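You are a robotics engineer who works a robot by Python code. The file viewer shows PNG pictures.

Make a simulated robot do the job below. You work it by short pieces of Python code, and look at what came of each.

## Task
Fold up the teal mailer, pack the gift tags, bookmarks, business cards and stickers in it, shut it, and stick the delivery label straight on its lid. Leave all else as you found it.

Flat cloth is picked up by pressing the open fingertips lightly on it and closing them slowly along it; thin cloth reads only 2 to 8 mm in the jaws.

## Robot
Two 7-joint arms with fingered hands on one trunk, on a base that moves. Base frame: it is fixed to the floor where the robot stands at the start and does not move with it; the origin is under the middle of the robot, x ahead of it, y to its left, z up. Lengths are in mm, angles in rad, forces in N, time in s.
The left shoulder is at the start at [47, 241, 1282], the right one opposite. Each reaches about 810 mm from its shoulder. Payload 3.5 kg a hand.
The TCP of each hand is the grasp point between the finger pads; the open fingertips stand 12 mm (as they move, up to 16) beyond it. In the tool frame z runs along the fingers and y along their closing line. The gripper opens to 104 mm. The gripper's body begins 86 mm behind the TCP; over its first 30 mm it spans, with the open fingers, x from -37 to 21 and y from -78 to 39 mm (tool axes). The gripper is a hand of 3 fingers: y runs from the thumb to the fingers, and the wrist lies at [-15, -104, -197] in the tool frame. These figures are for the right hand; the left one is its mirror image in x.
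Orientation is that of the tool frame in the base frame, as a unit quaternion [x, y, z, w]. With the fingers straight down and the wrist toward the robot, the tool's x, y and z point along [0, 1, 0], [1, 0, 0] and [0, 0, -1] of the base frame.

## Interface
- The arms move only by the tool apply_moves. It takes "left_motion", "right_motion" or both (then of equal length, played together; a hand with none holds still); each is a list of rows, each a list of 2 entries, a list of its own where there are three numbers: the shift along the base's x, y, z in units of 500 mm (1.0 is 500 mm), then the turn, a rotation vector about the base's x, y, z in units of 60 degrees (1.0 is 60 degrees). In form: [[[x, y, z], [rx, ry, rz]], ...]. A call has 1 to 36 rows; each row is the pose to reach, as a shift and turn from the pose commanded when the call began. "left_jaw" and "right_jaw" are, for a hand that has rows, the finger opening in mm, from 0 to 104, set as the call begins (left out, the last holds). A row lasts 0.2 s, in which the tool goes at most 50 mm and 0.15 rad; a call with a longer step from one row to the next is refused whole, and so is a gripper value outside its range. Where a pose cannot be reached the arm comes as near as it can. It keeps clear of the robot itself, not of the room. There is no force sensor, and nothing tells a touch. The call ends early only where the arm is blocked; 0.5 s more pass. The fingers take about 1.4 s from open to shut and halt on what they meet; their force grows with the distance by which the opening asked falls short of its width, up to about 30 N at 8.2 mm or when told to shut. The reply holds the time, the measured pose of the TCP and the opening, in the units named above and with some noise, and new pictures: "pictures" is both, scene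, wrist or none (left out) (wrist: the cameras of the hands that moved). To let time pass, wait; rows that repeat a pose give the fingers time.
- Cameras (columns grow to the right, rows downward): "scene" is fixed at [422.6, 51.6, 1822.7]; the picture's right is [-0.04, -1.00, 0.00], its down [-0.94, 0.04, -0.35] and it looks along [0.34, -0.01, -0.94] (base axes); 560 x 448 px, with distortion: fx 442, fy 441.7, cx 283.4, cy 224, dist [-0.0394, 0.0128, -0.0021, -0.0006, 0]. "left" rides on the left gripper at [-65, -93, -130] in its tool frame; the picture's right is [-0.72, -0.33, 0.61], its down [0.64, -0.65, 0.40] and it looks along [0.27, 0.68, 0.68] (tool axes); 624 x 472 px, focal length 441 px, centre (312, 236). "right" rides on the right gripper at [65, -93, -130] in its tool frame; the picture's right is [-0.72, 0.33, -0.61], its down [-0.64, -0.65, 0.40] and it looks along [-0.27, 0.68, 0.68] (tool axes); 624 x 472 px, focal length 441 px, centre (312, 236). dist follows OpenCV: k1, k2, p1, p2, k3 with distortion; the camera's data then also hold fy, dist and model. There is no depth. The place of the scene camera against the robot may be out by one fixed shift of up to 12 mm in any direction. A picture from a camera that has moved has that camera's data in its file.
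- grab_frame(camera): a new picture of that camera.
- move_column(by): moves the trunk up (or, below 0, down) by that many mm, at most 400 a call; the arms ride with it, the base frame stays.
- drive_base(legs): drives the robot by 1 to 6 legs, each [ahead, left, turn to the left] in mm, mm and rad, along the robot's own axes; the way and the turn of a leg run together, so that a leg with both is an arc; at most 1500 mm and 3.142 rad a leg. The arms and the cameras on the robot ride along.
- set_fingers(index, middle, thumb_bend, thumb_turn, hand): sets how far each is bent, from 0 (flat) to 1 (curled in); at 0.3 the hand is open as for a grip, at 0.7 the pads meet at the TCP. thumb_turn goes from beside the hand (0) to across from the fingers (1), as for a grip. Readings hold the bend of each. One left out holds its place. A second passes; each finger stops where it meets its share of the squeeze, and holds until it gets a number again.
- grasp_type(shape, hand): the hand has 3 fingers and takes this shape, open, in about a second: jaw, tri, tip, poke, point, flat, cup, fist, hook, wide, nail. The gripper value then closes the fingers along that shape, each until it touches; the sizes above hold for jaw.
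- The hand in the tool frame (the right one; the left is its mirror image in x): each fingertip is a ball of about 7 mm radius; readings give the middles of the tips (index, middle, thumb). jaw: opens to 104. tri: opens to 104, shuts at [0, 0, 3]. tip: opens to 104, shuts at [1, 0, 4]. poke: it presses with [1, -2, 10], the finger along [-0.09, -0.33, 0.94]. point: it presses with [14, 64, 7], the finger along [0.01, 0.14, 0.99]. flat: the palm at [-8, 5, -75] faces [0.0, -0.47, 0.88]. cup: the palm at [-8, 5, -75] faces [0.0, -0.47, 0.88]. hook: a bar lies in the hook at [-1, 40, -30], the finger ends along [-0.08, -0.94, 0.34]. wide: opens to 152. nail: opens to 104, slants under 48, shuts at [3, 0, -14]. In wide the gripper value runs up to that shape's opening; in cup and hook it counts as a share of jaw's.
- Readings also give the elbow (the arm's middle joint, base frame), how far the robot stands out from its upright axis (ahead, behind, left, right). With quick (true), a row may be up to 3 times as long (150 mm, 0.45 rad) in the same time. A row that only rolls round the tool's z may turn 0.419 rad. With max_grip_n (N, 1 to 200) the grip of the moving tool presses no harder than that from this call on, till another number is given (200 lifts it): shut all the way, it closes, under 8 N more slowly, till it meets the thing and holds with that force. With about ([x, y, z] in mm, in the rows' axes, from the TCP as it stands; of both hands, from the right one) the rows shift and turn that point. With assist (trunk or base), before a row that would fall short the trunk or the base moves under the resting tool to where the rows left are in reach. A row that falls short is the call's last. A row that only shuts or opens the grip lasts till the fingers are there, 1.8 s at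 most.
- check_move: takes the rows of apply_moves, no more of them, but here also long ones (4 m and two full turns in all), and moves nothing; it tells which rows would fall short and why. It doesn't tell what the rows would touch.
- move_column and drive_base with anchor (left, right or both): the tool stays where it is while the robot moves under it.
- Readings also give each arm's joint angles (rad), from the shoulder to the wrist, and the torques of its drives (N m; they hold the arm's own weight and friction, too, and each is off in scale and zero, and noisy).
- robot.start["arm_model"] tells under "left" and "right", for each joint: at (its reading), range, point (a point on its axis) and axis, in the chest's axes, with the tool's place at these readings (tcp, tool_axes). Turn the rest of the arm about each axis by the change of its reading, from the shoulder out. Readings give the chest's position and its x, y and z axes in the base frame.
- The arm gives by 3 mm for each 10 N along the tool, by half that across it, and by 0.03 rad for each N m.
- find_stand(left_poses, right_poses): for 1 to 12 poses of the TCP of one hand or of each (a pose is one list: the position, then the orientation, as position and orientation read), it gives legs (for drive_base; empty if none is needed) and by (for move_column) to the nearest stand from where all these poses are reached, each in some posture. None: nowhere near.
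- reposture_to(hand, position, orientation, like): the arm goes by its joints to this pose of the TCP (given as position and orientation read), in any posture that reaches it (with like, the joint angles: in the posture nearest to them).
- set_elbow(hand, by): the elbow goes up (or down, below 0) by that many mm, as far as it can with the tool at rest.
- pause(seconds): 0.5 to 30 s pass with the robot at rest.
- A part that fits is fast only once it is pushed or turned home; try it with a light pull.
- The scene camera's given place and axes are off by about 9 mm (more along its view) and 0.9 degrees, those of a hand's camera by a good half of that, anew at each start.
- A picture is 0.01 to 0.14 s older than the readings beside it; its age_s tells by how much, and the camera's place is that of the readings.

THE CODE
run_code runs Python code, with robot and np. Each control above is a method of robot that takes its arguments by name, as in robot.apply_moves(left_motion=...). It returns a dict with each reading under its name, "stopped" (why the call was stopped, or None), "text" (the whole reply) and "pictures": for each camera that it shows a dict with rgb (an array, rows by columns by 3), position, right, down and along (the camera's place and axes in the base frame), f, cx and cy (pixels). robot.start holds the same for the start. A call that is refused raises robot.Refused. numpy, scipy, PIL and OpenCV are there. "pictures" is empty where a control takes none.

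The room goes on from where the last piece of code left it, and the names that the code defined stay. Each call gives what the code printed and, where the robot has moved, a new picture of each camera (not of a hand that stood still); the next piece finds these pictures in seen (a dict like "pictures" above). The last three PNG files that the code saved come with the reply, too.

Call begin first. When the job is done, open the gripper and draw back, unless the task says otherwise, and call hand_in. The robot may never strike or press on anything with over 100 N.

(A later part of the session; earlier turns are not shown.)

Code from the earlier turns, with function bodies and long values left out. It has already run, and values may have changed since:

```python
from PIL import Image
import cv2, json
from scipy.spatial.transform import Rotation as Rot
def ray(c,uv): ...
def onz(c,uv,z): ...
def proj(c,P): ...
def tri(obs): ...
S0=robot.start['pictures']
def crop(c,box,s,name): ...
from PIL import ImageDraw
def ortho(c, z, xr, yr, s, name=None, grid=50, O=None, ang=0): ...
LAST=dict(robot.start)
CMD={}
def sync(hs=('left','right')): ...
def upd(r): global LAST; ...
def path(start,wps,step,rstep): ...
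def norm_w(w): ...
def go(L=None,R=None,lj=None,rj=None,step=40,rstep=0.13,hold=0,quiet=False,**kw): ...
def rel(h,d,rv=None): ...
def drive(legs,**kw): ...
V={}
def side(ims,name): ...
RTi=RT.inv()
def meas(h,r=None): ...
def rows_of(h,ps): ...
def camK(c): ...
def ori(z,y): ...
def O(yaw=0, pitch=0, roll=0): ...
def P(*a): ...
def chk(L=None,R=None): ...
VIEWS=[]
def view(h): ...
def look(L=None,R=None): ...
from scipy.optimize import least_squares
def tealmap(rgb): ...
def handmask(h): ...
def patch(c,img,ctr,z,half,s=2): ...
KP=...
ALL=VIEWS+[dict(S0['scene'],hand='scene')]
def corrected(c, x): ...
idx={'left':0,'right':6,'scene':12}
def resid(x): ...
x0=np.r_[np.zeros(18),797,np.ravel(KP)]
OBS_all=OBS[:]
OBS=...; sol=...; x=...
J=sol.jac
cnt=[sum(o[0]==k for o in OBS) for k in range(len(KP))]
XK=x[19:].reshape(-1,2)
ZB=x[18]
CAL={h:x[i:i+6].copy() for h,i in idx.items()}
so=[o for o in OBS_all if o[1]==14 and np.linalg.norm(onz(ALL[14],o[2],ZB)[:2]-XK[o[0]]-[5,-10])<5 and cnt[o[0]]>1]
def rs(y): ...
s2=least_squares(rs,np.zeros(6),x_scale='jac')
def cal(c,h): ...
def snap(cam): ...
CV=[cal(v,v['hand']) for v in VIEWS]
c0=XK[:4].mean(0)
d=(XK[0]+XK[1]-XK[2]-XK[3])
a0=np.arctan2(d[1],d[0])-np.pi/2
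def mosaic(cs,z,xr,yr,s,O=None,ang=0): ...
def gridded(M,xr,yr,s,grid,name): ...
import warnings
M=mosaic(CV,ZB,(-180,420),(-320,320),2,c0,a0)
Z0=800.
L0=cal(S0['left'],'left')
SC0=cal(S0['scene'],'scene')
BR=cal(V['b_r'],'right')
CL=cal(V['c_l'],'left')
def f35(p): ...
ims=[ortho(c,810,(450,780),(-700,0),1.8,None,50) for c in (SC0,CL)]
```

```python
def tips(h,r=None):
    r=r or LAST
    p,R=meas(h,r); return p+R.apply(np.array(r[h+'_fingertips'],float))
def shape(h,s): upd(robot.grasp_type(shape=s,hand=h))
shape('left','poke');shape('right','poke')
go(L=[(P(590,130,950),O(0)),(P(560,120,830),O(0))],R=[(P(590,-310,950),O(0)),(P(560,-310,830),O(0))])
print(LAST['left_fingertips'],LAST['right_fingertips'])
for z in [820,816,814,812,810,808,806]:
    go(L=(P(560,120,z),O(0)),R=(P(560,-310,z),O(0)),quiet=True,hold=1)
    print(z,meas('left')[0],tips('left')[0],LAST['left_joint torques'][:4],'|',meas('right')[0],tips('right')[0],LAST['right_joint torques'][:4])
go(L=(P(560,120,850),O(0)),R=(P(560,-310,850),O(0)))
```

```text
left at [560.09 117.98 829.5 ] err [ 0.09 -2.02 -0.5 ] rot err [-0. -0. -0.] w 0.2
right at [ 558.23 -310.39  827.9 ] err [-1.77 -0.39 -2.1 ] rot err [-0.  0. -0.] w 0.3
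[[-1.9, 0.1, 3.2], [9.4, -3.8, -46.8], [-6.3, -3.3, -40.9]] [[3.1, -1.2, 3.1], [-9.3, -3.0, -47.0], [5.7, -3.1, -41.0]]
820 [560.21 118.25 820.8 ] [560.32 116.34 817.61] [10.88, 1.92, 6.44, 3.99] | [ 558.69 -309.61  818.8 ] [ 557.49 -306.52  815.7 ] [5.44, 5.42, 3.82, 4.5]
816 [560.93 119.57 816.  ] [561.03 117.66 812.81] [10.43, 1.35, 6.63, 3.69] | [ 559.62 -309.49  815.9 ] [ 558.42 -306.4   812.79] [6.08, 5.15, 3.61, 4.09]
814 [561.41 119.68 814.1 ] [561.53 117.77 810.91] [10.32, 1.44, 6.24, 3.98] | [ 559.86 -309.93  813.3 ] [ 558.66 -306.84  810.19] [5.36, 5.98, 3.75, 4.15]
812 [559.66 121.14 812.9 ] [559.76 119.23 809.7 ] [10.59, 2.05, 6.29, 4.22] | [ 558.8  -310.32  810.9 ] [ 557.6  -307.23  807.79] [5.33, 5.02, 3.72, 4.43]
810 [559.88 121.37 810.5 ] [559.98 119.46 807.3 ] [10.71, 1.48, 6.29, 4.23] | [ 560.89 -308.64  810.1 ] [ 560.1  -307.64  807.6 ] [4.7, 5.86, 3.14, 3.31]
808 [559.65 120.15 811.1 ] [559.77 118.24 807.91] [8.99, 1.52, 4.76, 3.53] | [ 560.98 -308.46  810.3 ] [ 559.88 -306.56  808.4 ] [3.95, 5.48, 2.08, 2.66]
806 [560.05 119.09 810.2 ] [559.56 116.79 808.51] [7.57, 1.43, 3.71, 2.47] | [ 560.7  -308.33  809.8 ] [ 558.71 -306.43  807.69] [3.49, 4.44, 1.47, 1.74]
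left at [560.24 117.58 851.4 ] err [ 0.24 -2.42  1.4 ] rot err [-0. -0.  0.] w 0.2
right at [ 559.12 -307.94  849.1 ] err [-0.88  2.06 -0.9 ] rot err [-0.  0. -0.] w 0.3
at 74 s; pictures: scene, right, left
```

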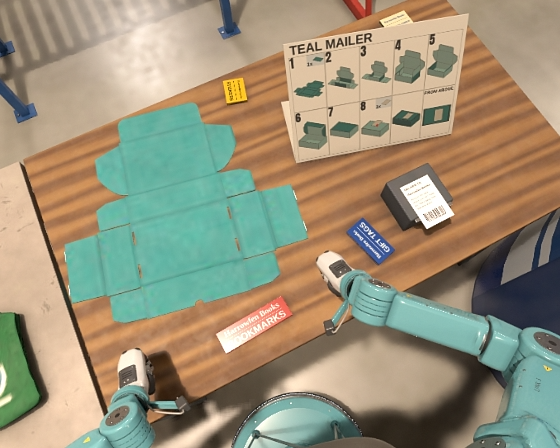

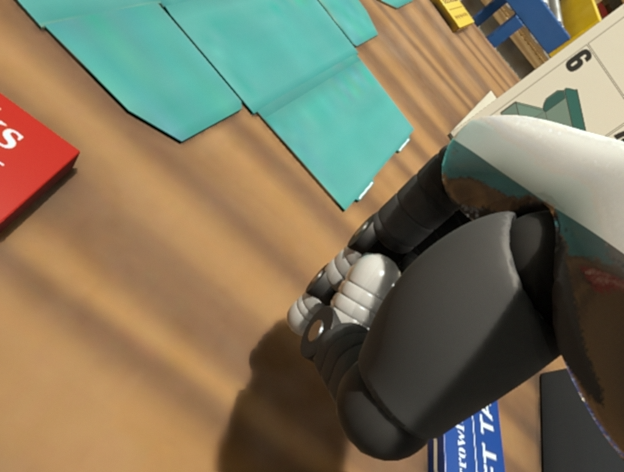

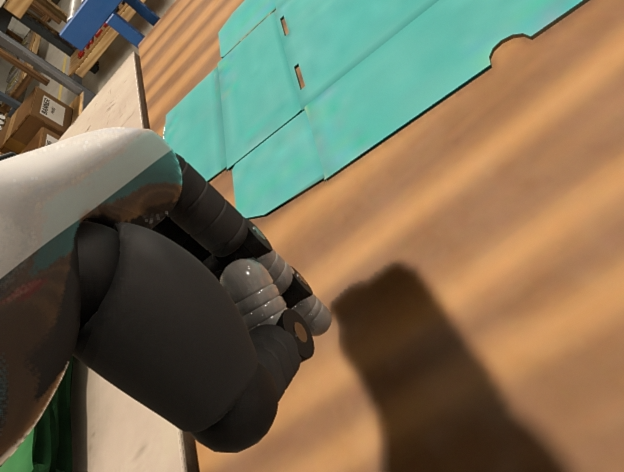

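```python
ZT=800.3
go(L=(P(560,150,900),O(0)),R=(P(550,-250,900),O(0)),quiet=True)
shape('right','jaw')
for w in [104,80,65,50,35]:
    go(rj=w,quiet=True); print(w,LAST['right_fingertips'])
go(R=(P(549,-119,870),O(3.7)),rj=78)
c=snap('right')
def overlay(c,pts=(),polys=(),name=None,s=2,box=None,col=(255,0,255)):
    I=Image.fromarray(c['rgb']); 
    if box is None: box=(0,0,I.width,I.height)
    I=I.crop(box); I=I.resize((int(I.width*s),int(I.height*s)),Image.LANCZOS); D=ImageDraw.Draw(I)
    K,d,R,p0=camK(c)
    f=lambda Q:[tuple((q+0.5-np.array(box[:2]))*s) for q in proj(c,Q)]
    for pl in polys:
        pl=np.array(pl,float)
        for a,b in zip(pl[:-1],pl[1:]):
            seg=np.linspace(a,b,8); seg=seg[(seg-p0)@R[2]>30]
            if len(seg)>1: D.line(f(seg),fill=col,width=1)
    for q in pts:
        u,v=f([q])[0]; D.ellipse([u-3,v-3,u+3,v+3],outline=(255,255,0))
    if name:I.save(name)
    return I
def rect(c,a,l,w,z):
    R=Rot.from_euler('z',a,degrees=True); return [P(c[0],c[1],z)+R.apply([i*l/2,j*w/2,0]) for i,j in [(1,1),(1,-1),(-1,-1),(-1,1),(1,1)]]
overlay(c,tips('right'),[rect((549,-119),3.7,50,170,812),rect((549,-119),3.7,50,170,800)],'a.png');
```

```text
104 [[6.4, 56.4, 2.8], [-11.1, 57.6, 4.2], [0.2, -60.3, 0.5]]
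80 [[6.2, 47.4, 3.4], [-11.3, 47.5, 3.7], [-0.6, -47.9, 2.5]]
65 [[6.3, 39.0, 4.2], [-10.4, 38.7, 4.0], [-0.5, -38.8, 3.2]]
50 [[5.8, 30.7, 2.9], [-11.1, 31.4, 3.8], [-0.2, -32.1, 3.2]]
35 [[6.1, 21.1, 2.2], [-11.3, 23.9, 2.4], [0.8, -18.9, 1.5]]
right at [ 548.88 -119.82  869.6 ] err [-0.12 -0.82 -0.4 ] rot err [-0.01  0.   -0.01] w 77.4
at 82 s; pictures: scene, right, left, a.png
```

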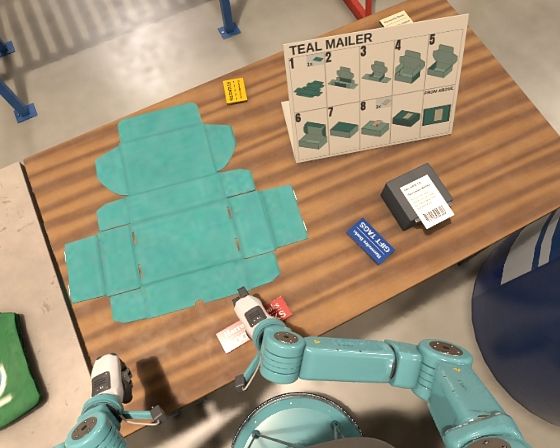

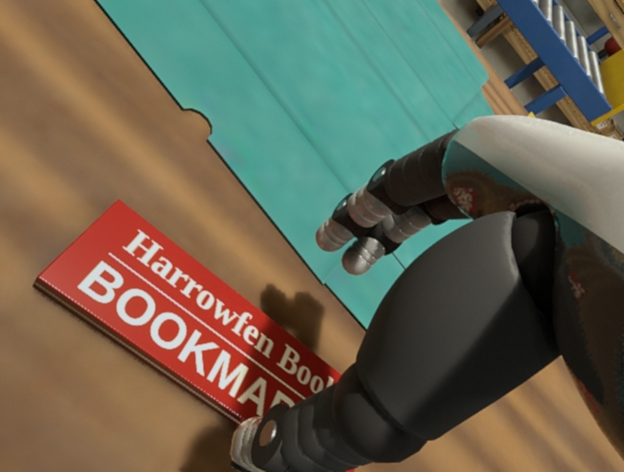

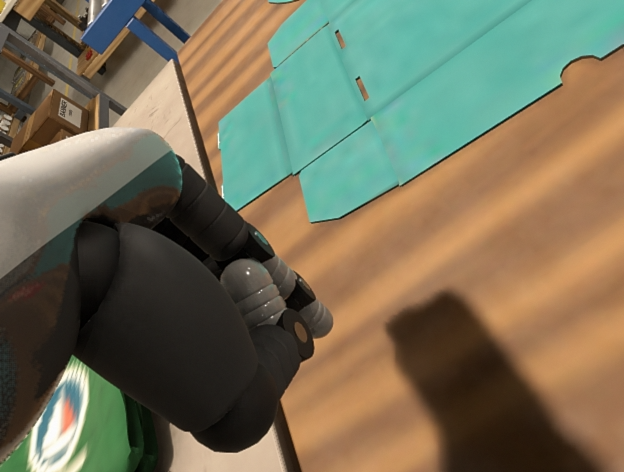

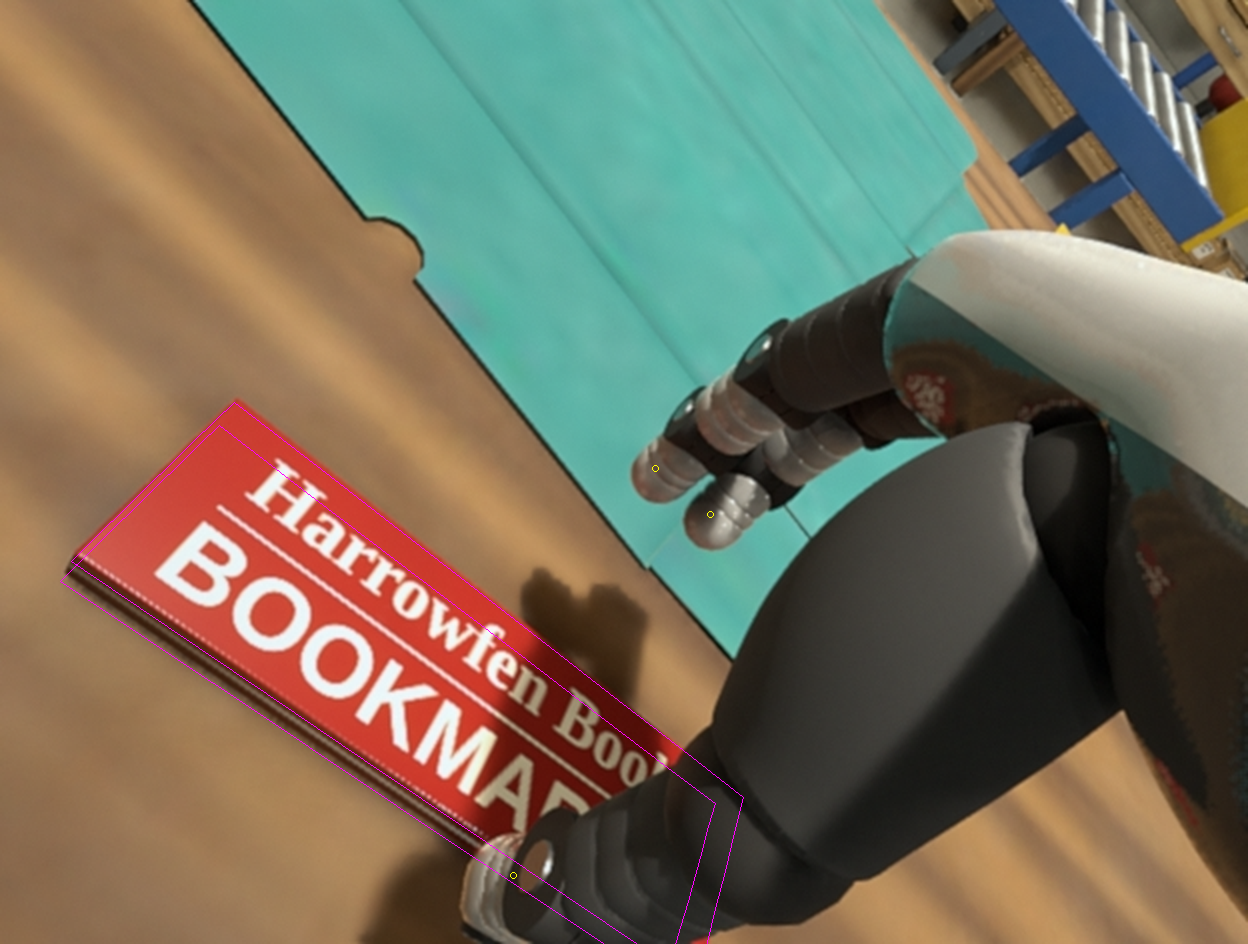

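```python
go(R=(P(550,-118,825),O(3.7)),rj=70,quiet=True)
go(R=(P(550,-118,812.3),O(3.7)),hold=1)
print(tips('right'))
go(rj=20,max_grip_n=10); print(tips('right'))
go(R=(P(550,-118,850),O(3.7)),step=12)
c=snap('right'); Image.fromarray(c['rgb']).save('a.png')
if LAST['right_grip_width']>40:
    go(R=[(P(508,-325,850),O(0))],step=30,quiet=True)
    go(R=[(P(508,-325,813),O(0))],step=12,hold=1)
    go(rj=72)
    go(R=[(P(508,-325,900),O(0))])
```

```text
right at [ 550.49 -117.26  812.6 ] err [0.49 0.74 0.3 ] rot err [-0.   -0.   -0.01] w 68.1
[[ 592.35 -108.2   808.93]
 [ 592.39 -126.73  808.66]
 [ 507.59 -120.27  809.26]]
right at [ 550.4  -117.44  812.1 ] err [ 0.4   0.56 -0.2 ] rot err [-0.   -0.   -0.01] w 45.7
[[ 578.63 -109.85  807.92]
 [ 581.87 -126.5   808.35]
 [ 519.46 -119.18  808.67]]
right at [ 550.48 -118.24  848.6 ] err [ 0.48 -0.24 -1.4 ] rot err [-0.01  0.   -0.01] w 44.2
right at [ 507.42 -325.13  812.2 ] err [-0.58 -0.13 -0.8 ] rot err [-0. -0. -0.] w 44.2
right at [ 507.19 -324.92  812.3 ] err [-0.81  0.08 -0.7 ] rot err [-0. -0. -0.] w 71.9
right at [ 506.07 -323.53  897.6 ] err [-1.93  1.47 -2.4 ] rot err [-0.   -0.   -0.01] w 72.0
at 91 s; pictures: scene, right, a.png
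```

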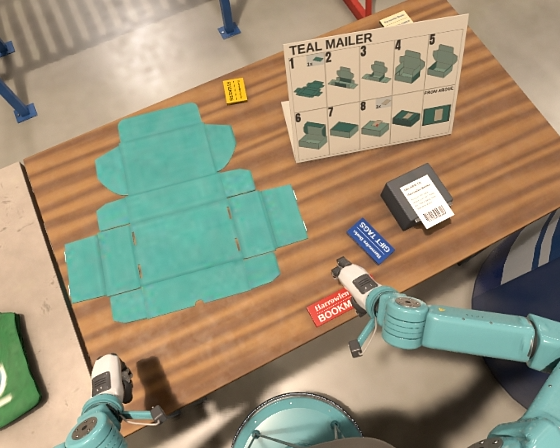

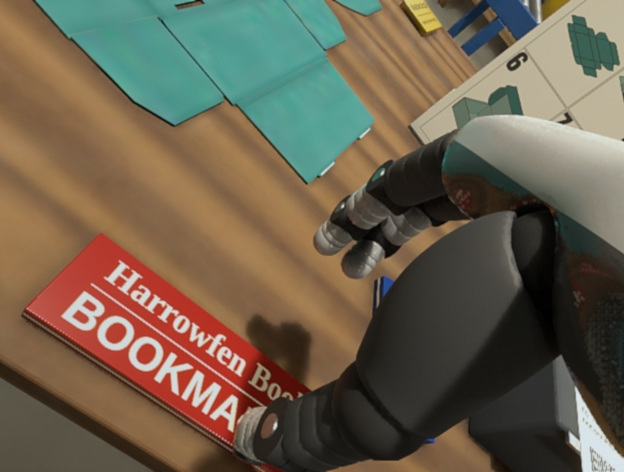

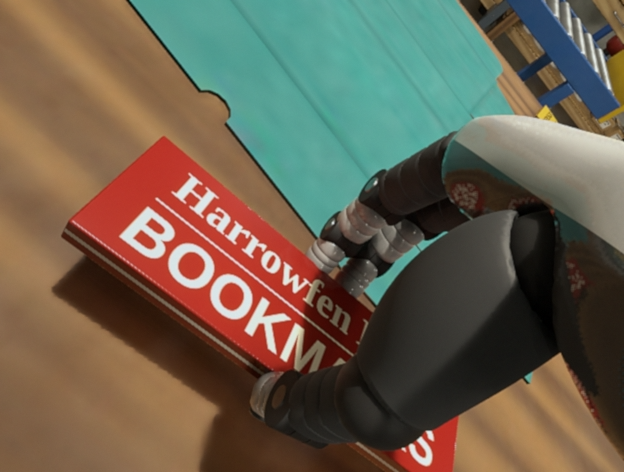

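```python
BX=np.array([805.8,-55.6,-11.1])
def B(x,y,z,bx=None):
    bx=BX if bx is None else bx
    a=np.radians(bx[2]); return P(bx[0]+np.cos(a)*x-np.sin(a)*y,bx[1]+np.sin(a)*x+np.cos(a)*y,ZT+z)
def OB(yaw=0,pitch=0,roll=0,bx=None):
    bx=BX if bx is None else bx
    return O(yaw+bx[2],pitch,roll)
shape('right','poke')
def pk(h,p,R):  # TCP pose that puts the poke tip centre at p
    return (p-R.apply([2 if h=='right' else -2,0,3.2]),R)
def two(bx,z): return pk('left',B(-50,100,z,bx),OB(-15,0,0,bx)),pk('right',B(-50,-100,z,bx),OB(15,0,0,bx))
l,r=two(BX,40); res=chk(L=l,R=r)
if 'fall short' not in res['text']:
    go(L=l,R=r)
    l,r=two(BX,6.5); go(L=l,R=r,step=10,hold=1); print(tips('left')[0],tips('right')[0])
    T=np.array([690,-70,0.])
    W=[two(BX+(T-BX)*t,6.5) for t in np.linspace(0,1,13)[1:]]
    go(L=[w[0] for w in W],R=[w[1] for w in W],hold=1); print(tips('left')[0],tips('right')[0])
    l,r=two(T,60); go(L=l,R=r); BX=T
```

```text
every row is in reach
left fingertips at the last pose, as now bent (base frame): [[683.0, 369.0, 841.0], [680.0, 380.0, 891.0], [681.0, 365.0, 885.0]]
right fingertips at the last pose, as now bent (base frame): [[734.0, 178.0, 839.0], [732.0, 164.0, 887.0], [726.0, 185.0, 880.0]]
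left at [774.83  51.89 845.1 ] err [-2.04 -2.06  1.6 ] rot err [-0.  0. -0.] w 0.2
right at [ 735.88 -143.58  841.3 ] err [-1.73  2.52 -2.2 ] rot err [-0.    0.   -0.01] w 0.0
left at [775.69  54.02 813.7 ] err [-1.18  0.07  3.7 ] rot err [-0.  0. -0.] w 0.2
right at [ 738.41 -145.28  811.9 ] err [0.79 0.82 1.9 ] rot err [ 0.   -0.01 -0.01] w 0.0
[773.59  52.7  809.71] [ 738.23 -143.59  808.7 ]
left at [640.83  32.34 814.4 ] err [0.31 0.41 4.4 ] rot err [ 0. -0. -0.] w 0.2
right at [ 642.86 -170.17  813.2 ] err [2.34 1.76 3.2 ] rot err [-0.   -0.01 -0.01] w 0.0
[640.91  29.94 811.4 ] [ 640.16 -167.26  811.07]
left at [640.55  31.26 865.7 ] err [ 0.03 -0.68  2.2 ] rot err [ 0.  0. -0.] w 0.2
right at [ 641.29 -171.43  862.7 ] err [ 0.77  0.5  -0.8 ] rot err [-0.   -0.   -0.01] w 0.0
at 101 s; pictures: scene, right, left
```

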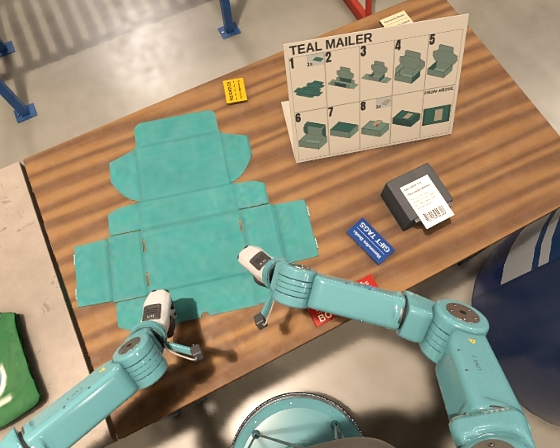

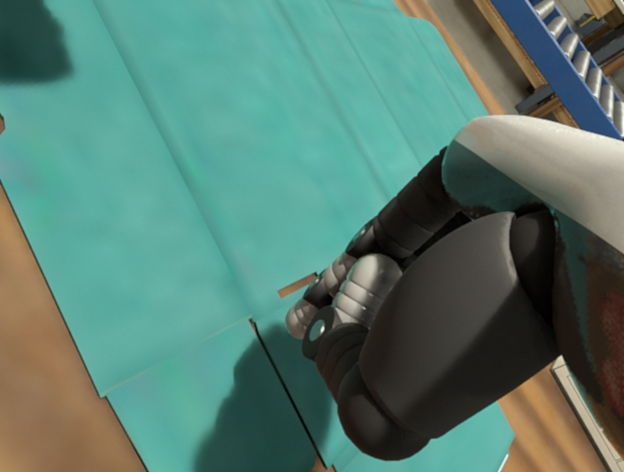

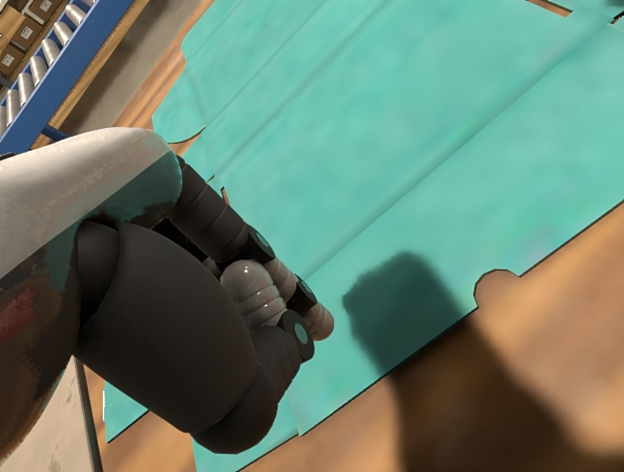

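```python
# panels in flat coordinates (x ahead, y left); hinge: point, axis (positive = folding up)
def mir(pl): return [(x,-y) for x,y in pl]
PAN={'base':(None,None,None,[(82,126),(82,-126),(-82,-126),(-82,126)]),
 'F':('base',(-82,0),(0,1),[(-82,122.5),(-160,122.5),(-160,10),(-152,7),(-149,0),(-152,-7),(-160,-10),(-160,-122.5),(-82,-122.5)]),
 'K':('base',(82,0),(0,-1),[(82,122.5),(158,122.5),(158,-122.5),(82,-122.5)]),
 'D':('K',(158,0),(0,-1),[(158,115),(317,115),(317,-115),(158,-115)]),
 'T':('D',(317,0),(0,-1),[(317,110),(372,110),(385,105),(390,93),(390,-93),(385,-105),(372,-110),(317,-110)])}
for s,n in ((1,'l'),(-1,'r')):
    m=(lambda p:p) if s==1 else mir
    PAN['Fe'+n]=('F',(0,122.5*s),(s,0),m([(-84,122.5),(-84,196),(-87,199.5),(-141,199.5),(-154,175),(-158,122.5)]))
    PAN['Ke'+n]=('K',(0,122.5*s),(s,0),m([(84,122.5),(84,196),(87,199.5),(141,199.5),(154,175),(157,122.5)]))
    PAN['S'+n]=('base',(0,126*s),(s,0),m([(82,126),(82,204),(-82,204),(-82,126)]))
    PAN['P'+n]=('S'+n,(0,204*s),(s,0),m([(78,204),(78,211),(-78,211),(-78,204)]))
    PAN['I'+n]=('P'+n,(0,211*s),(s,0),m([(78,211),(76,287.5),(-76,287.5),(-78,211)]))
    PAN['W'+n]=('D',(0,115*s),(s,0),m([(162,115),(163,124),(170,140),(183,155),(203,170),(228,184),(287,184),(310,115)]))
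ANG={k:0. for k in PAN if k!='base'}
def ptf(k,ang):
    if k=='base': return np.eye(3),np.zeros(3)
    par,pt,ax,_=PAN[k]; R0,t0=ptf(par,ang)
    R=Rot.from_rotvec(np.radians(ang[k])*P(*ax,0)).as_matrix(); p=P(*pt,0)
    return R0@R,R0@(p-R@p)+t0
def PW(k,x,y,h=0,ang=None,bx=None):
    R,t=ptf(k,ANG if ang is None else ang); q=R@P(x,y,h)+t; return B(q[0],q[1],q[2]+1,bx)
def polys(ang=None,bx=None,keys=None):
    out=[]
    for k,v in PAN.items():
        if keys and k not in keys: continue
        out.append([PW(k,x,y,0,ang,bx) for x,y in v[3]+v[3][:1]])
    if not keys or 'base' in keys:
      for sx in (1,-1):
        for sy in (1,-1): out.append([PW('base',sx*x,sy*y,0,ang,bx) for x,y in [(26,117.5),(59,117.5),(59,121.5),(26,121.5),(26,117.5)]])
    return out
def fitpts(obs,free=('x','y','a'),apply=True):
    # obs: (cam, uv, panel, x, y)
    global BX
    def un(v):
        bx=BX.copy();an=dict(ANG)
        for k,q in zip(free,v):
            if k in 'xya': bx['xya'.index(k)]=q
            else: an[k]=q
        return bx,an
    def f(v):
        bx,an=un(v); return np.ravel([proj(c,PW(k,x,y,0,an,bx))[0]-uv for c,uv,k,x,y in obs])
    s=least_squares(f,[BX['xya'.index(k)] if k in 'xya' else ANG[k] for k in free])
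    print(dict(zip(free,np.round(s.x,1))),'res',np.round(np.linalg.norm(s.fun.reshape(-1,2),axis=1),1))
    if apply:
        BX,an=un(s.x); ANG.update(an)
def sn(k): return cal(seen[k],k)
c=sn('scene')
fitpts([(c,(75,246.5),'Il',76,287.5),(c,(79,306),'Il',-76,287.5),(c,(305,200),'Ir',76,-287.5),(c,(318,255),'Ir',-76,-287.5)])
overlay(c,[],polys(),'a.png',4,(50,90,340,350));
side([overlay(sn('left'),[],polys(),s=1),overlay(sn('right'),[],polys(),s=1)],'b.png')
```

```text
{'x': np.float64(770.5), 'y': np.float64(-68.0), 'a': np.float64(-14.8)} res [0.7 0.5 1.2 1.1]
at 101 s; pictures: a.png, b.png
```

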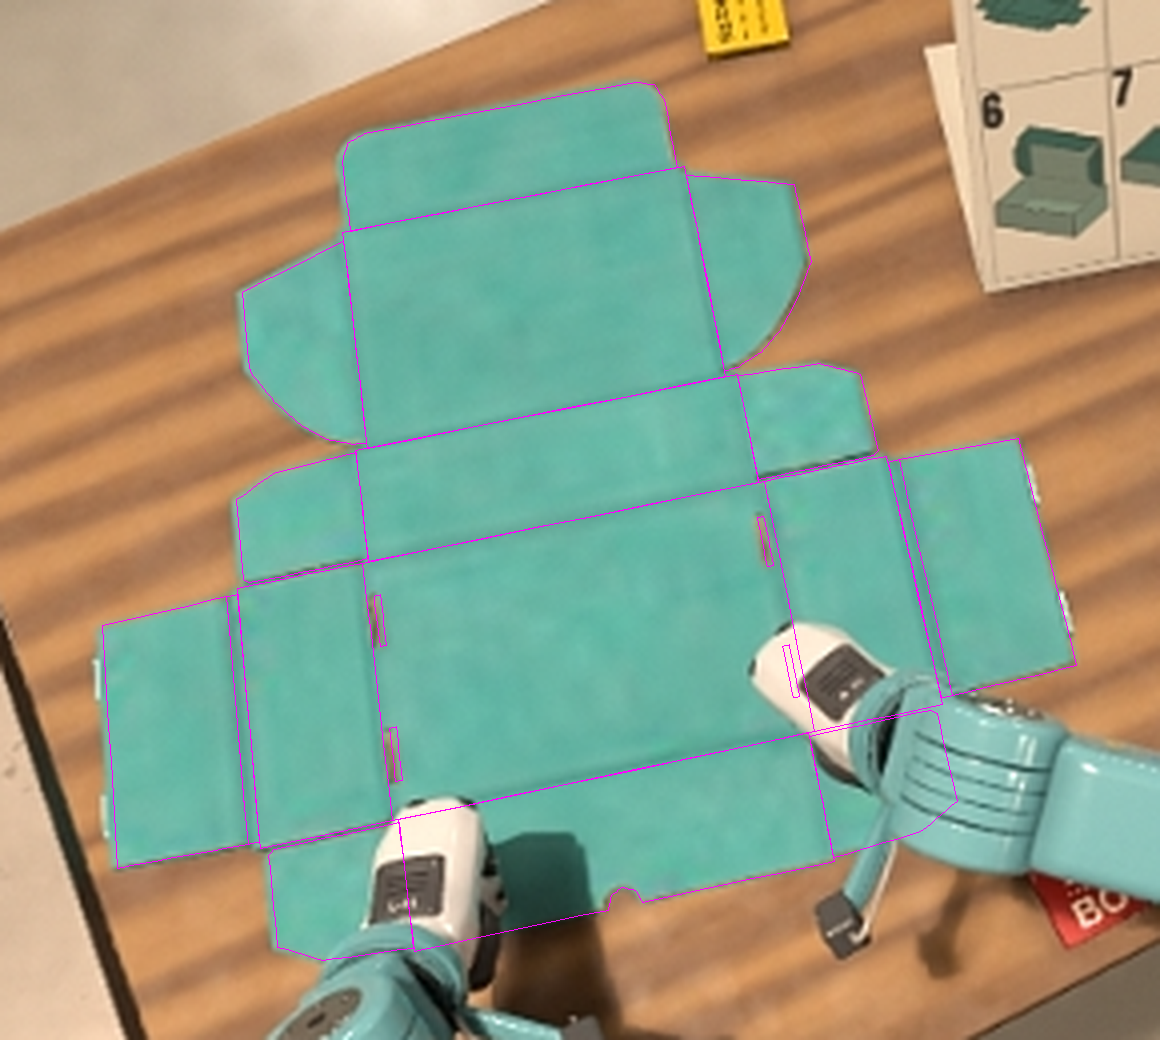

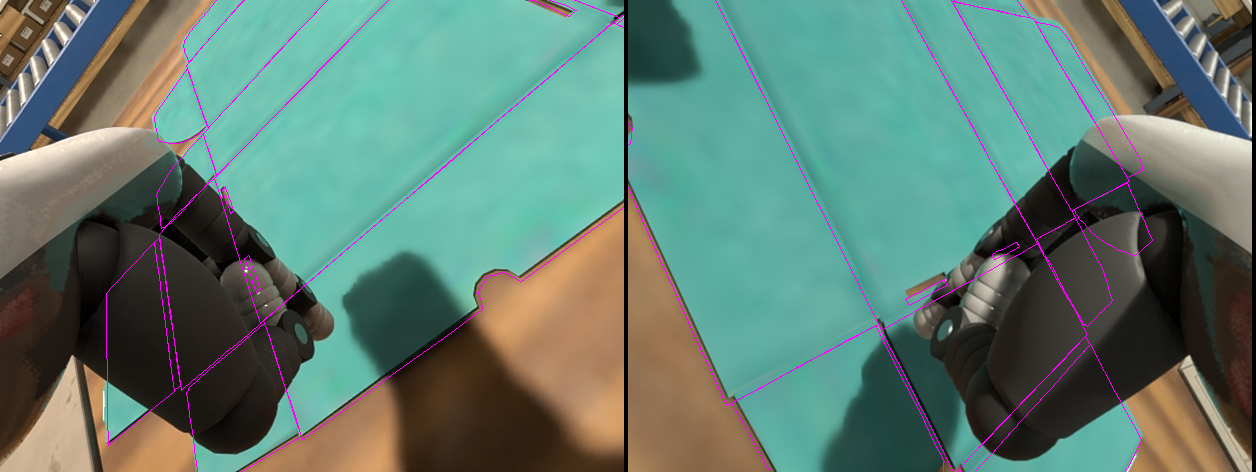

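```python
def two(bx,z): return pk('left',B(-30,100,z,bx),OB(-10,28,0,bx)),pk('right',B(-30,-100,z,bx),OB(20,28,0,bx))
l,r=two(BX,45); res=chk(L=l,R=r)
if 'fall short' not in res['text']:
    go(L=l,R=r)
    l,r=two(BX,7); go(L=l,R=r,step=10,hold=1); print(tips('left')[0],tips('right')[0])
    T=np.array([690,-70,0.])
    W=[two(BX+(T-BX)*t,7) for t in np.linspace(0,1,13)[1:]]
    go(L=[w[0] for w in W],R=[w[1] for w in W],hold=1); print(tips('left')[0],tips('right')[0])
    l,r=two(T,60); go(L=l,R=r); BX=T
overlay(snap('scene'),[],polys(),'a.png',4,(50,90,340,350));
```

```text
every row is in reach
left fingertips at the last pose, as now bent (base frame): [[680.0, 350.0, 846.0], [655.0, 362.0, 888.0], [659.0, 347.0, 884.0]]
right fingertips at the last pose, as now bent (base frame): [[716.0, 155.0, 844.0], [698.0, 132.0, 887.0], [694.0, 147.0, 882.0]]
left at [766.81  39.61 848.  ] err [ 0.26  0.79 -0.13] rot err [ 0.  0. -0.] w 0.2
right at [ 714.2 -159.3  848. ] err [-0.31 -0.23 -0.13] rot err [ 0.  0. -0.] w 0.0
left at [766.62  38.71 812.9 ] err [ 0.06 -0.11  2.77] rot err [ 0. -0.  0.] w 0.2
right at [ 712.44 -158.83  810.6 ] err [-2.07  0.25  0.47] rot err [ 0. -0. -0.] w 0.0
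[764.34  35.69 809.52] [ 714.87 -155.69  808.54]
left at [658.53  30.42 813.4 ] err [-0.34 -1.81  3.27] rot err [-0. -0.  0.] w 0.2
right at [ 659.83 -171.76  811.  ] err [0.56 0.64 0.87] rot err [ 0.   -0.   -0.01] w 0.0
[658.74  28.65 810.74] [ 658.36 -169.31  808.43]
left at [658.3   31.84 862.6 ] err [-0.57 -0.39 -0.53] rot err [-0. -0. -0.] w 0.2
right at [ 657.07 -173.47  863.  ] err [-2.2  -1.07 -0.13] rot err [-0.    0.   -0.01] w 0.0
at 107 s; pictures: scene, right, left, a.png
```

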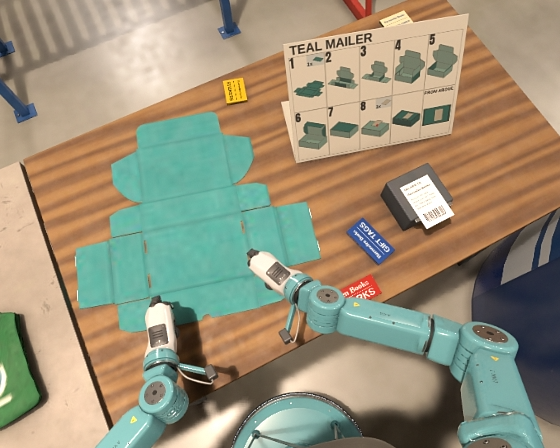

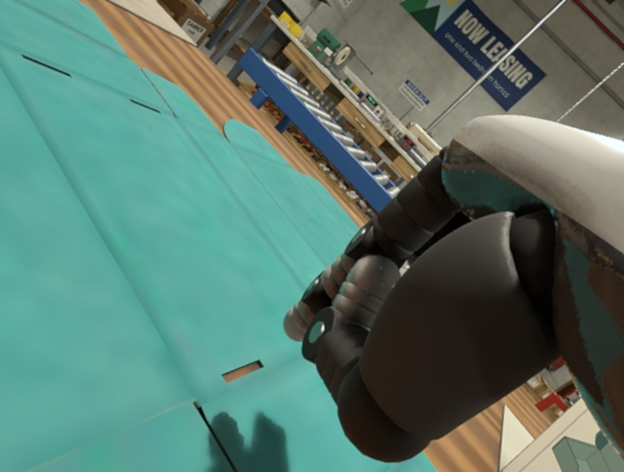

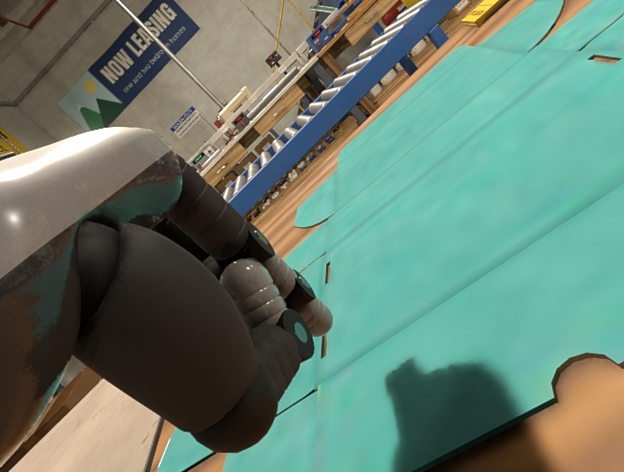

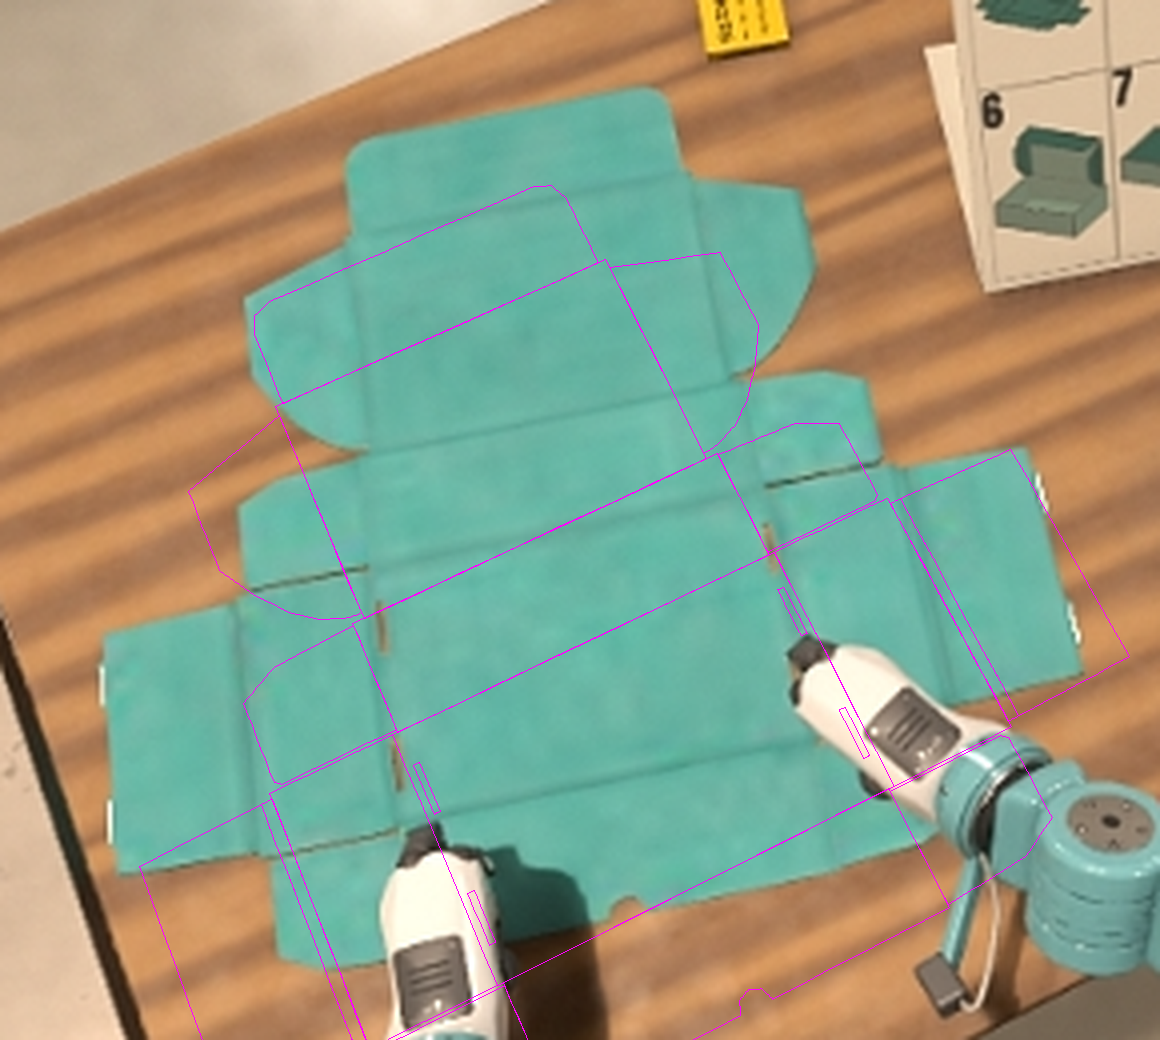

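```python
BX=np.array([765,-71,-15.])
c=sn('scene')
def c4(p,o=(50,90),s=4): return (o[0]+p[0]/s-0.5,o[1]+p[1]/s-0.5)
fitpts([(c,c4((104,634)),'Il',76,287.5),(c,c4((119,875)),'Il',-76,287.5),(c,c4((1026,447)),'Ir',76,-287.5),(c,c4((1083,673)),'Ir',-76,-287.5),(sn('left'),(554,401),'F',-160,10),(sn('right'),(241,371),'base',-42.5,-119.5),(sn('right'),(46,65),'base',-42.5,119.5)])
go(L=(P(650,60,920),O(-10,10)),R=(P(620,-170,900),O(0,10)),quiet=True)
shape('right','nail'); go(rj=44,quiet=True); print(LAST['right_bend'],LAST['right_fingertips'])
def fingers(h,**k):
    upd(robot.set_fingers(hand=h,**k)); print(h,LAST[h+'_shape'],LAST[h+'_bend'],LAST[h+'_fingertips'])
fingers('right',index=0,middle=0)
```

```text
{'x': np.float64(767.6), 'y': np.float64(-66.2), 'a': np.float64(-14.5)} res [0.8 0.5 2.7 2.  3.1 2.1 4.6]
[0.63, 0.93, 0.4, 1.0] [[1.5, 28.6, -14.2], [-8.5, -4.0, -47.6], [0.8, -30.1, -15.4]]
right fingers [0.49, 0.85, 0.4, 1.0] [[7.9, 40.2, -8.5], [-10.6, -0.1, -35.0], [0.8, -30.1, -15.4]]
at 112 s; pictures: scene, right, left
```

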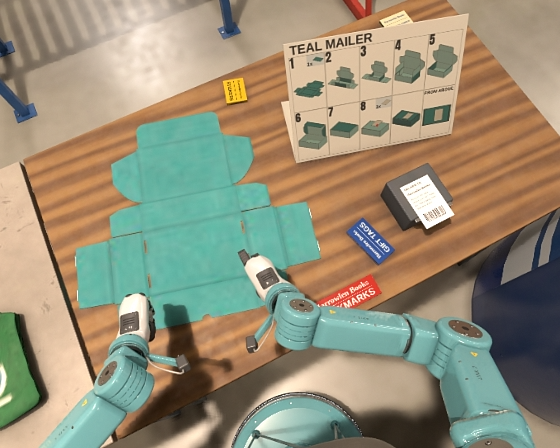

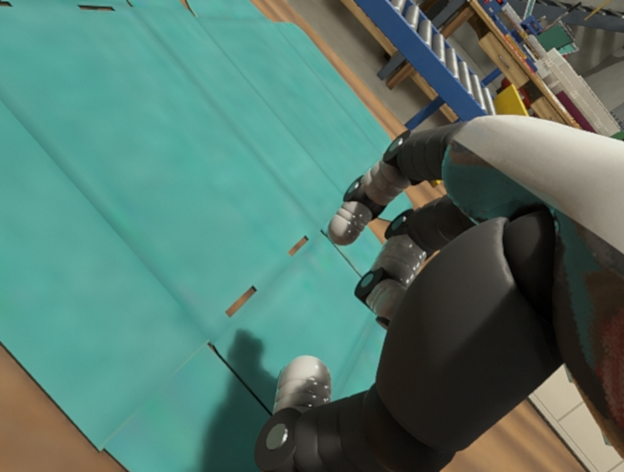

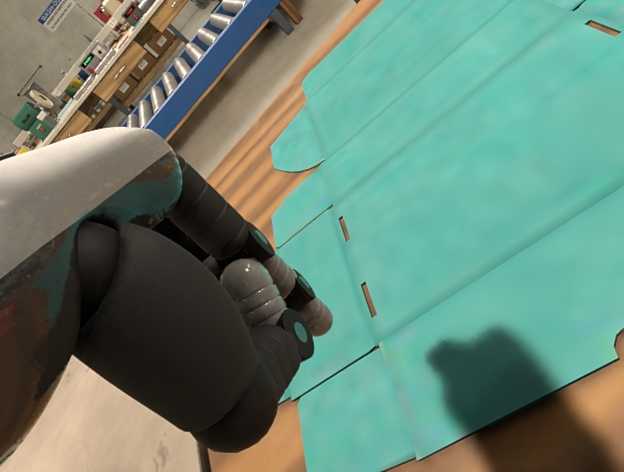

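```python
upd(robot.pause(seconds=1.5)); print(LAST['right_bend'],LAST['right_fingertips'])
fingers('right',index=0,middle=0)
upd(robot.pause(seconds=1.5)); print(LAST['right_bend'],LAST['right_fingertips'])
print(LAST['text'])
```

```text
[0.27, 0.73, 0.4, 1.0] [[9.2, 68.0, -13.6], [-10.2, 17.8, -16.9], [0.8, -30.1, -15.4]]
right fingers [0.2, 0.54, 0.4, 1.0] [[9.7, 75.3, -13.4], [-10.3, 34.1, -8.2], [0.8, -30.1, -15.4]]
[0.13, 0.27, 0.4, 1.0] [[9.7, 83.8, -16.0], [-10.9, 64.3, -7.3], [0.8, -30.1, -15.4]]
clock: 116.7
left_position: [567.1, 324.5, 921.4]
left_orientation: [0.611, 0.787, 0.07, 0.053]
left_grip_width: 0.2
left_shape: poke
left_bend: [0.71, 0.93, 1.0, 1.0]
left_fingertips: [[-2.8, 1.8, 3.1], [9.4, -3.8, -46.8], [-6.3, -2.9, -41.2]]
left_joint angles: [0.827, 0.595, -1.208, 1.908, 0.19, -1.21, 1.1]
left_joint torques: [12.36, 1.06, 7.11, 4.82, -0.5, 0.45, 0.12]
left_elbow: [207.7, 476.9, 1096.5]
right_position: [633.1, 102.3, 898.4]
right_orientation: [0.539, 0.838, 0.073, 0.047]
right_grip_width: 99.6
right_shape: fingers
right_bend: [0.13, 0.27, 0.4, 1.0]
right_fingertips: [[9.7, 83.8, -16.0], [-10.9, 64.3, -7.3], [0.8, -30.1, -15.4]]
right_joint angles: [0.475, 0.508, -0.908, 1.981, -0.049, -1.333, 1.011]
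right_joint torques: [8.4, 1.29, 3.28, 4.6, -0.47, 0.37, 0.1]
right_elbow: [456.7, -237.8, 1035.4]
trunk travel left (down, up): [-377.0, 377.0]
robot x, y, heading: [151.9, 24.9, 0.427]
stands out: [559.0, 240.0, 456.0, 440.0]
chest position: [178.1, 37.1, 1283.3]
chest axes: [[0.909, 0.4102, -0.0737], [-0.4114, 0.9115, 0.0], [0.0671, 0.0303, 0.9973]]
at 117 s; pictures: scene, right
```

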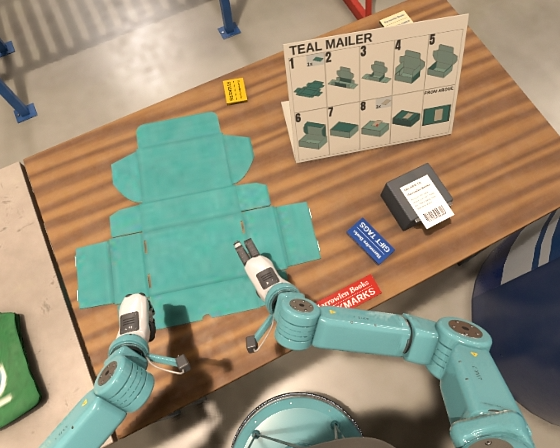

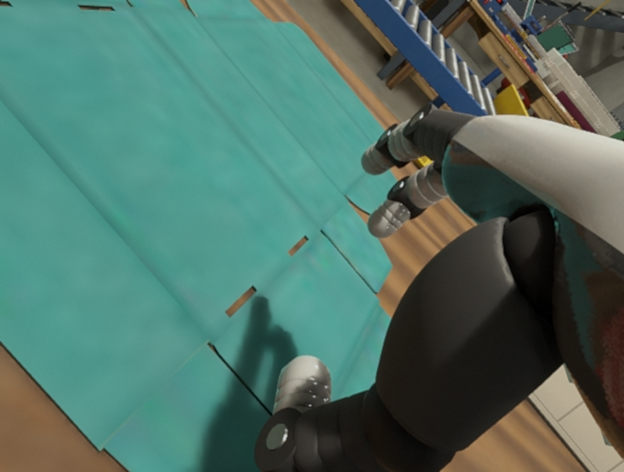

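```python
go(R=CMD['right'],max_grip_n=200,quiet=True)
for i in range(3):
    upd(robot.pause(seconds=1.5)); print(LAST['right_bend'],LAST['right_fingertips'])
AM=robot.start['arm_model']
def chest(r=None):
    r=r or LAST
    return RTi.apply(np.array(r['chest position'],float)),RTi.as_matrix()@np.array(r['chest axes'],float).T
def fk(h,q,ch=None):
    m=AM[h]; R=np.eye(3);t=np.zeros(3);ax=[];pt=[]
    cp,cR=ch or chest()
    for i in range(7):
        a=np.array(m['axis'][i],float);a/=np.linalg.norm(a);p=np.array(m['point'][i],float)
        ax.append(cR@R@a);pt.append(cp+cR@(R@p+t))
        Ri=Rot.from_rotvec(a*(q[i]-m['at'][i])).as_matrix()
        t=R@(p-Ri@p)+t;R=R@Ri
    return cp+cR@(R@np.array(m['tcp'])+t),cR@R@np.array(m['tool_axes'],float).T,np.array(ax),np.array(pt)
for h in ('left','right'):
    p,R,ax,pt=fk(h,LAST[h+'_joint angles']); print(p-meas(h)[0],(Rot.from_matrix(R)*meas(h)[1].inv()).as_rotvec())
def ik(h,p,R,q0,ch=None,it=60):
    q=np.array(q0,float);rg=np.array(AM[h]['range'])
    for _ in range(it):
        p1,R1,ax,pt=fk(h,q,ch)
        e=np.r_[(p-p1)/300,(R*Rot.from_matrix(R1).inv()).as_rotvec()]
        if np.linalg.norm(e)<1e-3:break
        J=np.vstack([np.cross(ax,p1-pt).T/300,ax.T])
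        free=np.ones(7,bool)
        for k in range(3):
            Jf=J*free; dq=Jf.T@np.linalg.solve(Jf@Jf.T+0.003*np.eye(6),e)
            bad=((q<=rg[:,0]+0.021)&(dq<0))|((q>=rg[:,1]-0.021)&(dq>0))
            if not (bad&free).any():break
            free&=~bad
        q=np.clip(q+dq*min(1,0.4/max(1e-9,abs(dq).max())),rg[:,0]+0.02,rg[:,1]-0.02)
    return q,np.linalg.norm(e)
def force(h,r0,r=None,at=None):
    # force on the hand (N, table frame) from the torque change since reading r0
    r=r or LAST
    p,R,ax,pt=fk(h,r[h+'_joint angles'],chest(r)); 
    if at is not None:p=at
    J=np.cross(ax,p-pt)/1000; d=np.array(r[h+'_joint torques'])-np.array(r0[h+'_joint torques'])
    W=1/np.array([.4,.4,.3,.3,.1,.1,.05])
    return -np.linalg.lstsq(J*W[:,None],d*W,rcond=None)[0]
def tp(h,i,p,R,off=None):
    # TCP pose that puts fingertip i's centre at p
    return (np.array(p,float)-R.apply(np.array(LAST[h+'_fingertips'][i] if off is None else off,float)),R)
l=pk('left',B(35,60,40),OB(-30,20)); r=tp('right',2,B(-175,-60,30),OB(0,8))
chk(L=l,R=r);
```

```text
[0.01, 0.0, 0.4, 1.0] [[12.4, 96.8, -24.7], [-10.7, 105.6, -18.8], [0.8, -30.1, -15.4]]
[0.01, 0.0, 0.4, 1.0] [[12.4, 96.8, -24.7], [-10.7, 105.6, -18.8], [0.8, -30.1, -15.4]]
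[0.01, 0.0, 0.4, 1.0] [[12.4, 96.8, -24.7], [-10.7, 105.6, -18.8], [0.8, -30.1, -15.4]]
[-0.13 -0.02 -0.47] [ 0. -0. -0.]
[ 1.37  0.77 -0.2 ] [-0. -0.  0.]
left hand would fall short: row 1 (row 1: joint 3 at its end (1 is at the shoulder); short by 11.0 mm and 0.035 rad; the last pose is in reach with the trunk moved by -100.0 mm; with assist the robot looks for a place from which the rows are in reach)
left fingertips at the last pose, as now bent (base frame): [[750.0, 322.0, 842.0], [733.0, 341.0, 887.0], [731.0, 325.0, 881.0]]
right fingertips at the last pose, as now bent (base frame): [[683.0, 202.0, 856.0], [698.0, 181.0, 852.0], [564.0, 170.0, 829.0]]
at 122 s; pictures: scene, right
```

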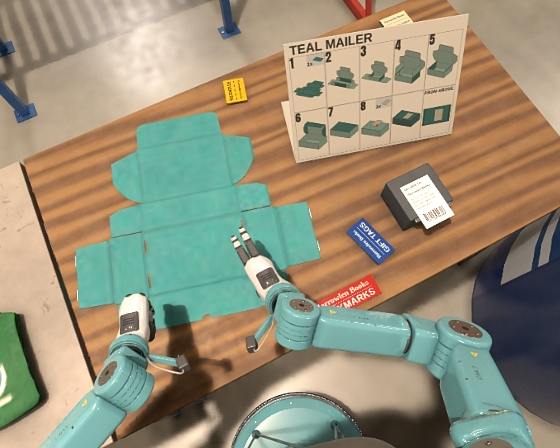

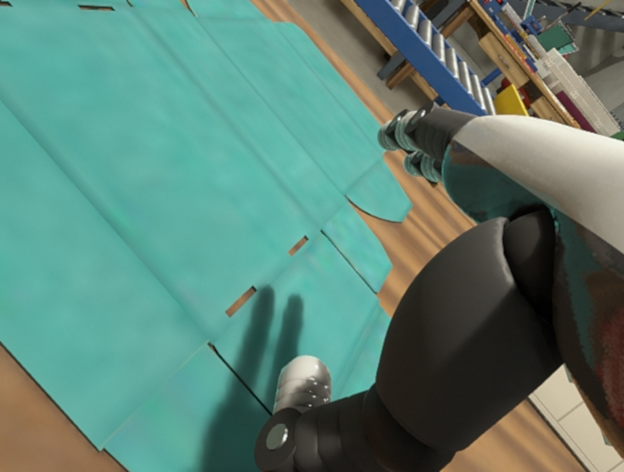

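```python
w=[(P(560,100,980),O(-50,0)),(P(520,60,1000),O(-95,-10)),(P(470,50,1000),O(-125,-5))]
res=chk(L=w)
if 'fall short' in res['text']: w=w[:2]
go(L=w,R=(P(600,-300,930),O(0,10)))
```

```text
every row is in reach
left fingertips at the last pose, as now bent (base frame): [[403.0, 240.0, 998.0], [415.0, 238.0, 1048.0], [400.0, 241.0, 1042.0]]
left at [ 469.16   49.98 1000.3 ] err [-0.84 -0.02  0.3 ] rot err [-0.  0. -0.] w 0.2
right at [ 599.42 -301.05  929.5 ] err [-0.58 -1.05 -0.5 ] rot err [-0.  0. -0.] w 111.7
at 126 s; pictures: scene, right, left
```

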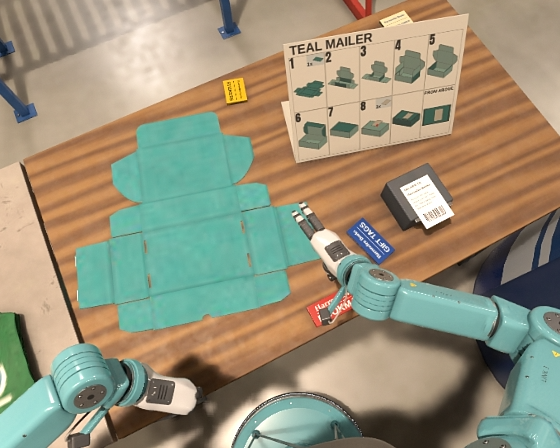

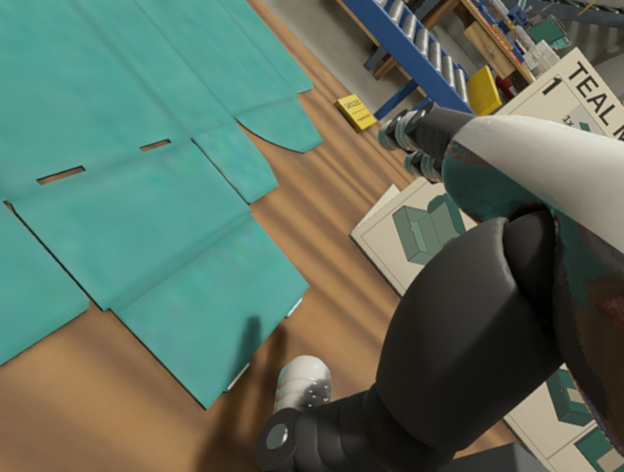

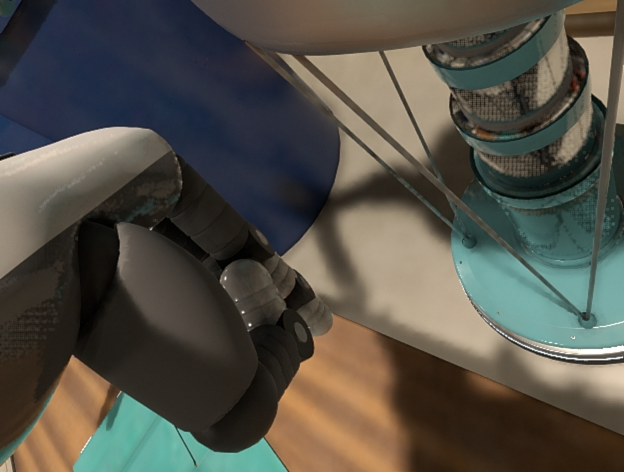

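```python
go(L=[(P(520,80,1000),O(-90,-5)),(P(640,80,960),O(-45,10))],quiet=True)
drive([[50,10,0]])
upd(robot.move_column(by=-80)); sync(); print(CMD['left'][0],CMD['right'][0],chest()[0])
l=pk('left',B(35,60,40),OB(-35,10)); r=tp('right',2,B(-178,-60,35),OB(0,5))
res=chk(L=l,R=r)
if 'fall short' not in res['text']:
    go(L=l,R=r)
    go(L=pk('left',B(35,60,6.5),OB(-35,10)),R=tp('right',2,B(-178,-60,16),OB(0,5)),step=10,hold=1)
    r0=dict(LAST)
    for z in [13,11,9.5,8,6.5]:
        go(R=tp('right',2,B(-178,-60,z),OB(0,5),off=(0.8,-30.1,-15.4)),hold=1,quiet=True); print(z,tips('right')[2],LAST['right_fingertips'][2],force('right',r0))
```

```text
base [194.6, 51.7, 0.423] [563.0, 240.0, 518.0, 552.0]
[691.24  89.36 882.4 ] [ 649.55 -292.59  851.2 ] [ 247.    -32.23 1203.7 ]
every row is in reach
left fingertips at the last pose, as now bent (base frame): [[750.0, 322.0, 840.0], [743.0, 339.0, 888.0], [738.0, 325.0, 882.0]]
right fingertips at the last pose, as now bent (base frame): [[682.0, 201.0, 854.0], [696.0, 181.0, 849.0], [561.0, 169.0, 833.0]]
left at [819.12 -15.58 842.7 ] err [ 1.38 -0.38 -0.75] rot err [0. 0. 0.] w 0.2
right at [611.45 -88.68 822.4 ] err [ 1.05 -0.44 -0.18] rot err [ 0. -0.  0.] w 111.7
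left at [817.34 -15.87 812.6 ] err [-0.4  -0.67  2.65] rot err [-0. -0. -0.] w 0.2
right at [611.12 -86.99 802.4 ] err [ 0.72  1.25 -1.18] rot err [ 0. -0.  0.] w 111.7
13 [580.59 -79.98 812.19] [0.8, -30.1, -15.4] [-1.38 -0.26  1.41]
11 [581.8  -78.77 810.59] [0.8, -30.1, -15.4] [-0.61 -0.29  0.31]
9.5 [581.8  -78.77 809.79] [0.8, -30.1, -15.4] [-0.06  0.   -0.37]
8 [581.63 -78.91 809.59] [0.8, -30.1, -15.4] [ 0.34 -0.03  0.46]
6.5 [580.69 -77.93 808.97] [0.8, -30.1, -15.4] [-2.34 -0.68  5.14]
at 138 s; pictures: scene, right, left
```

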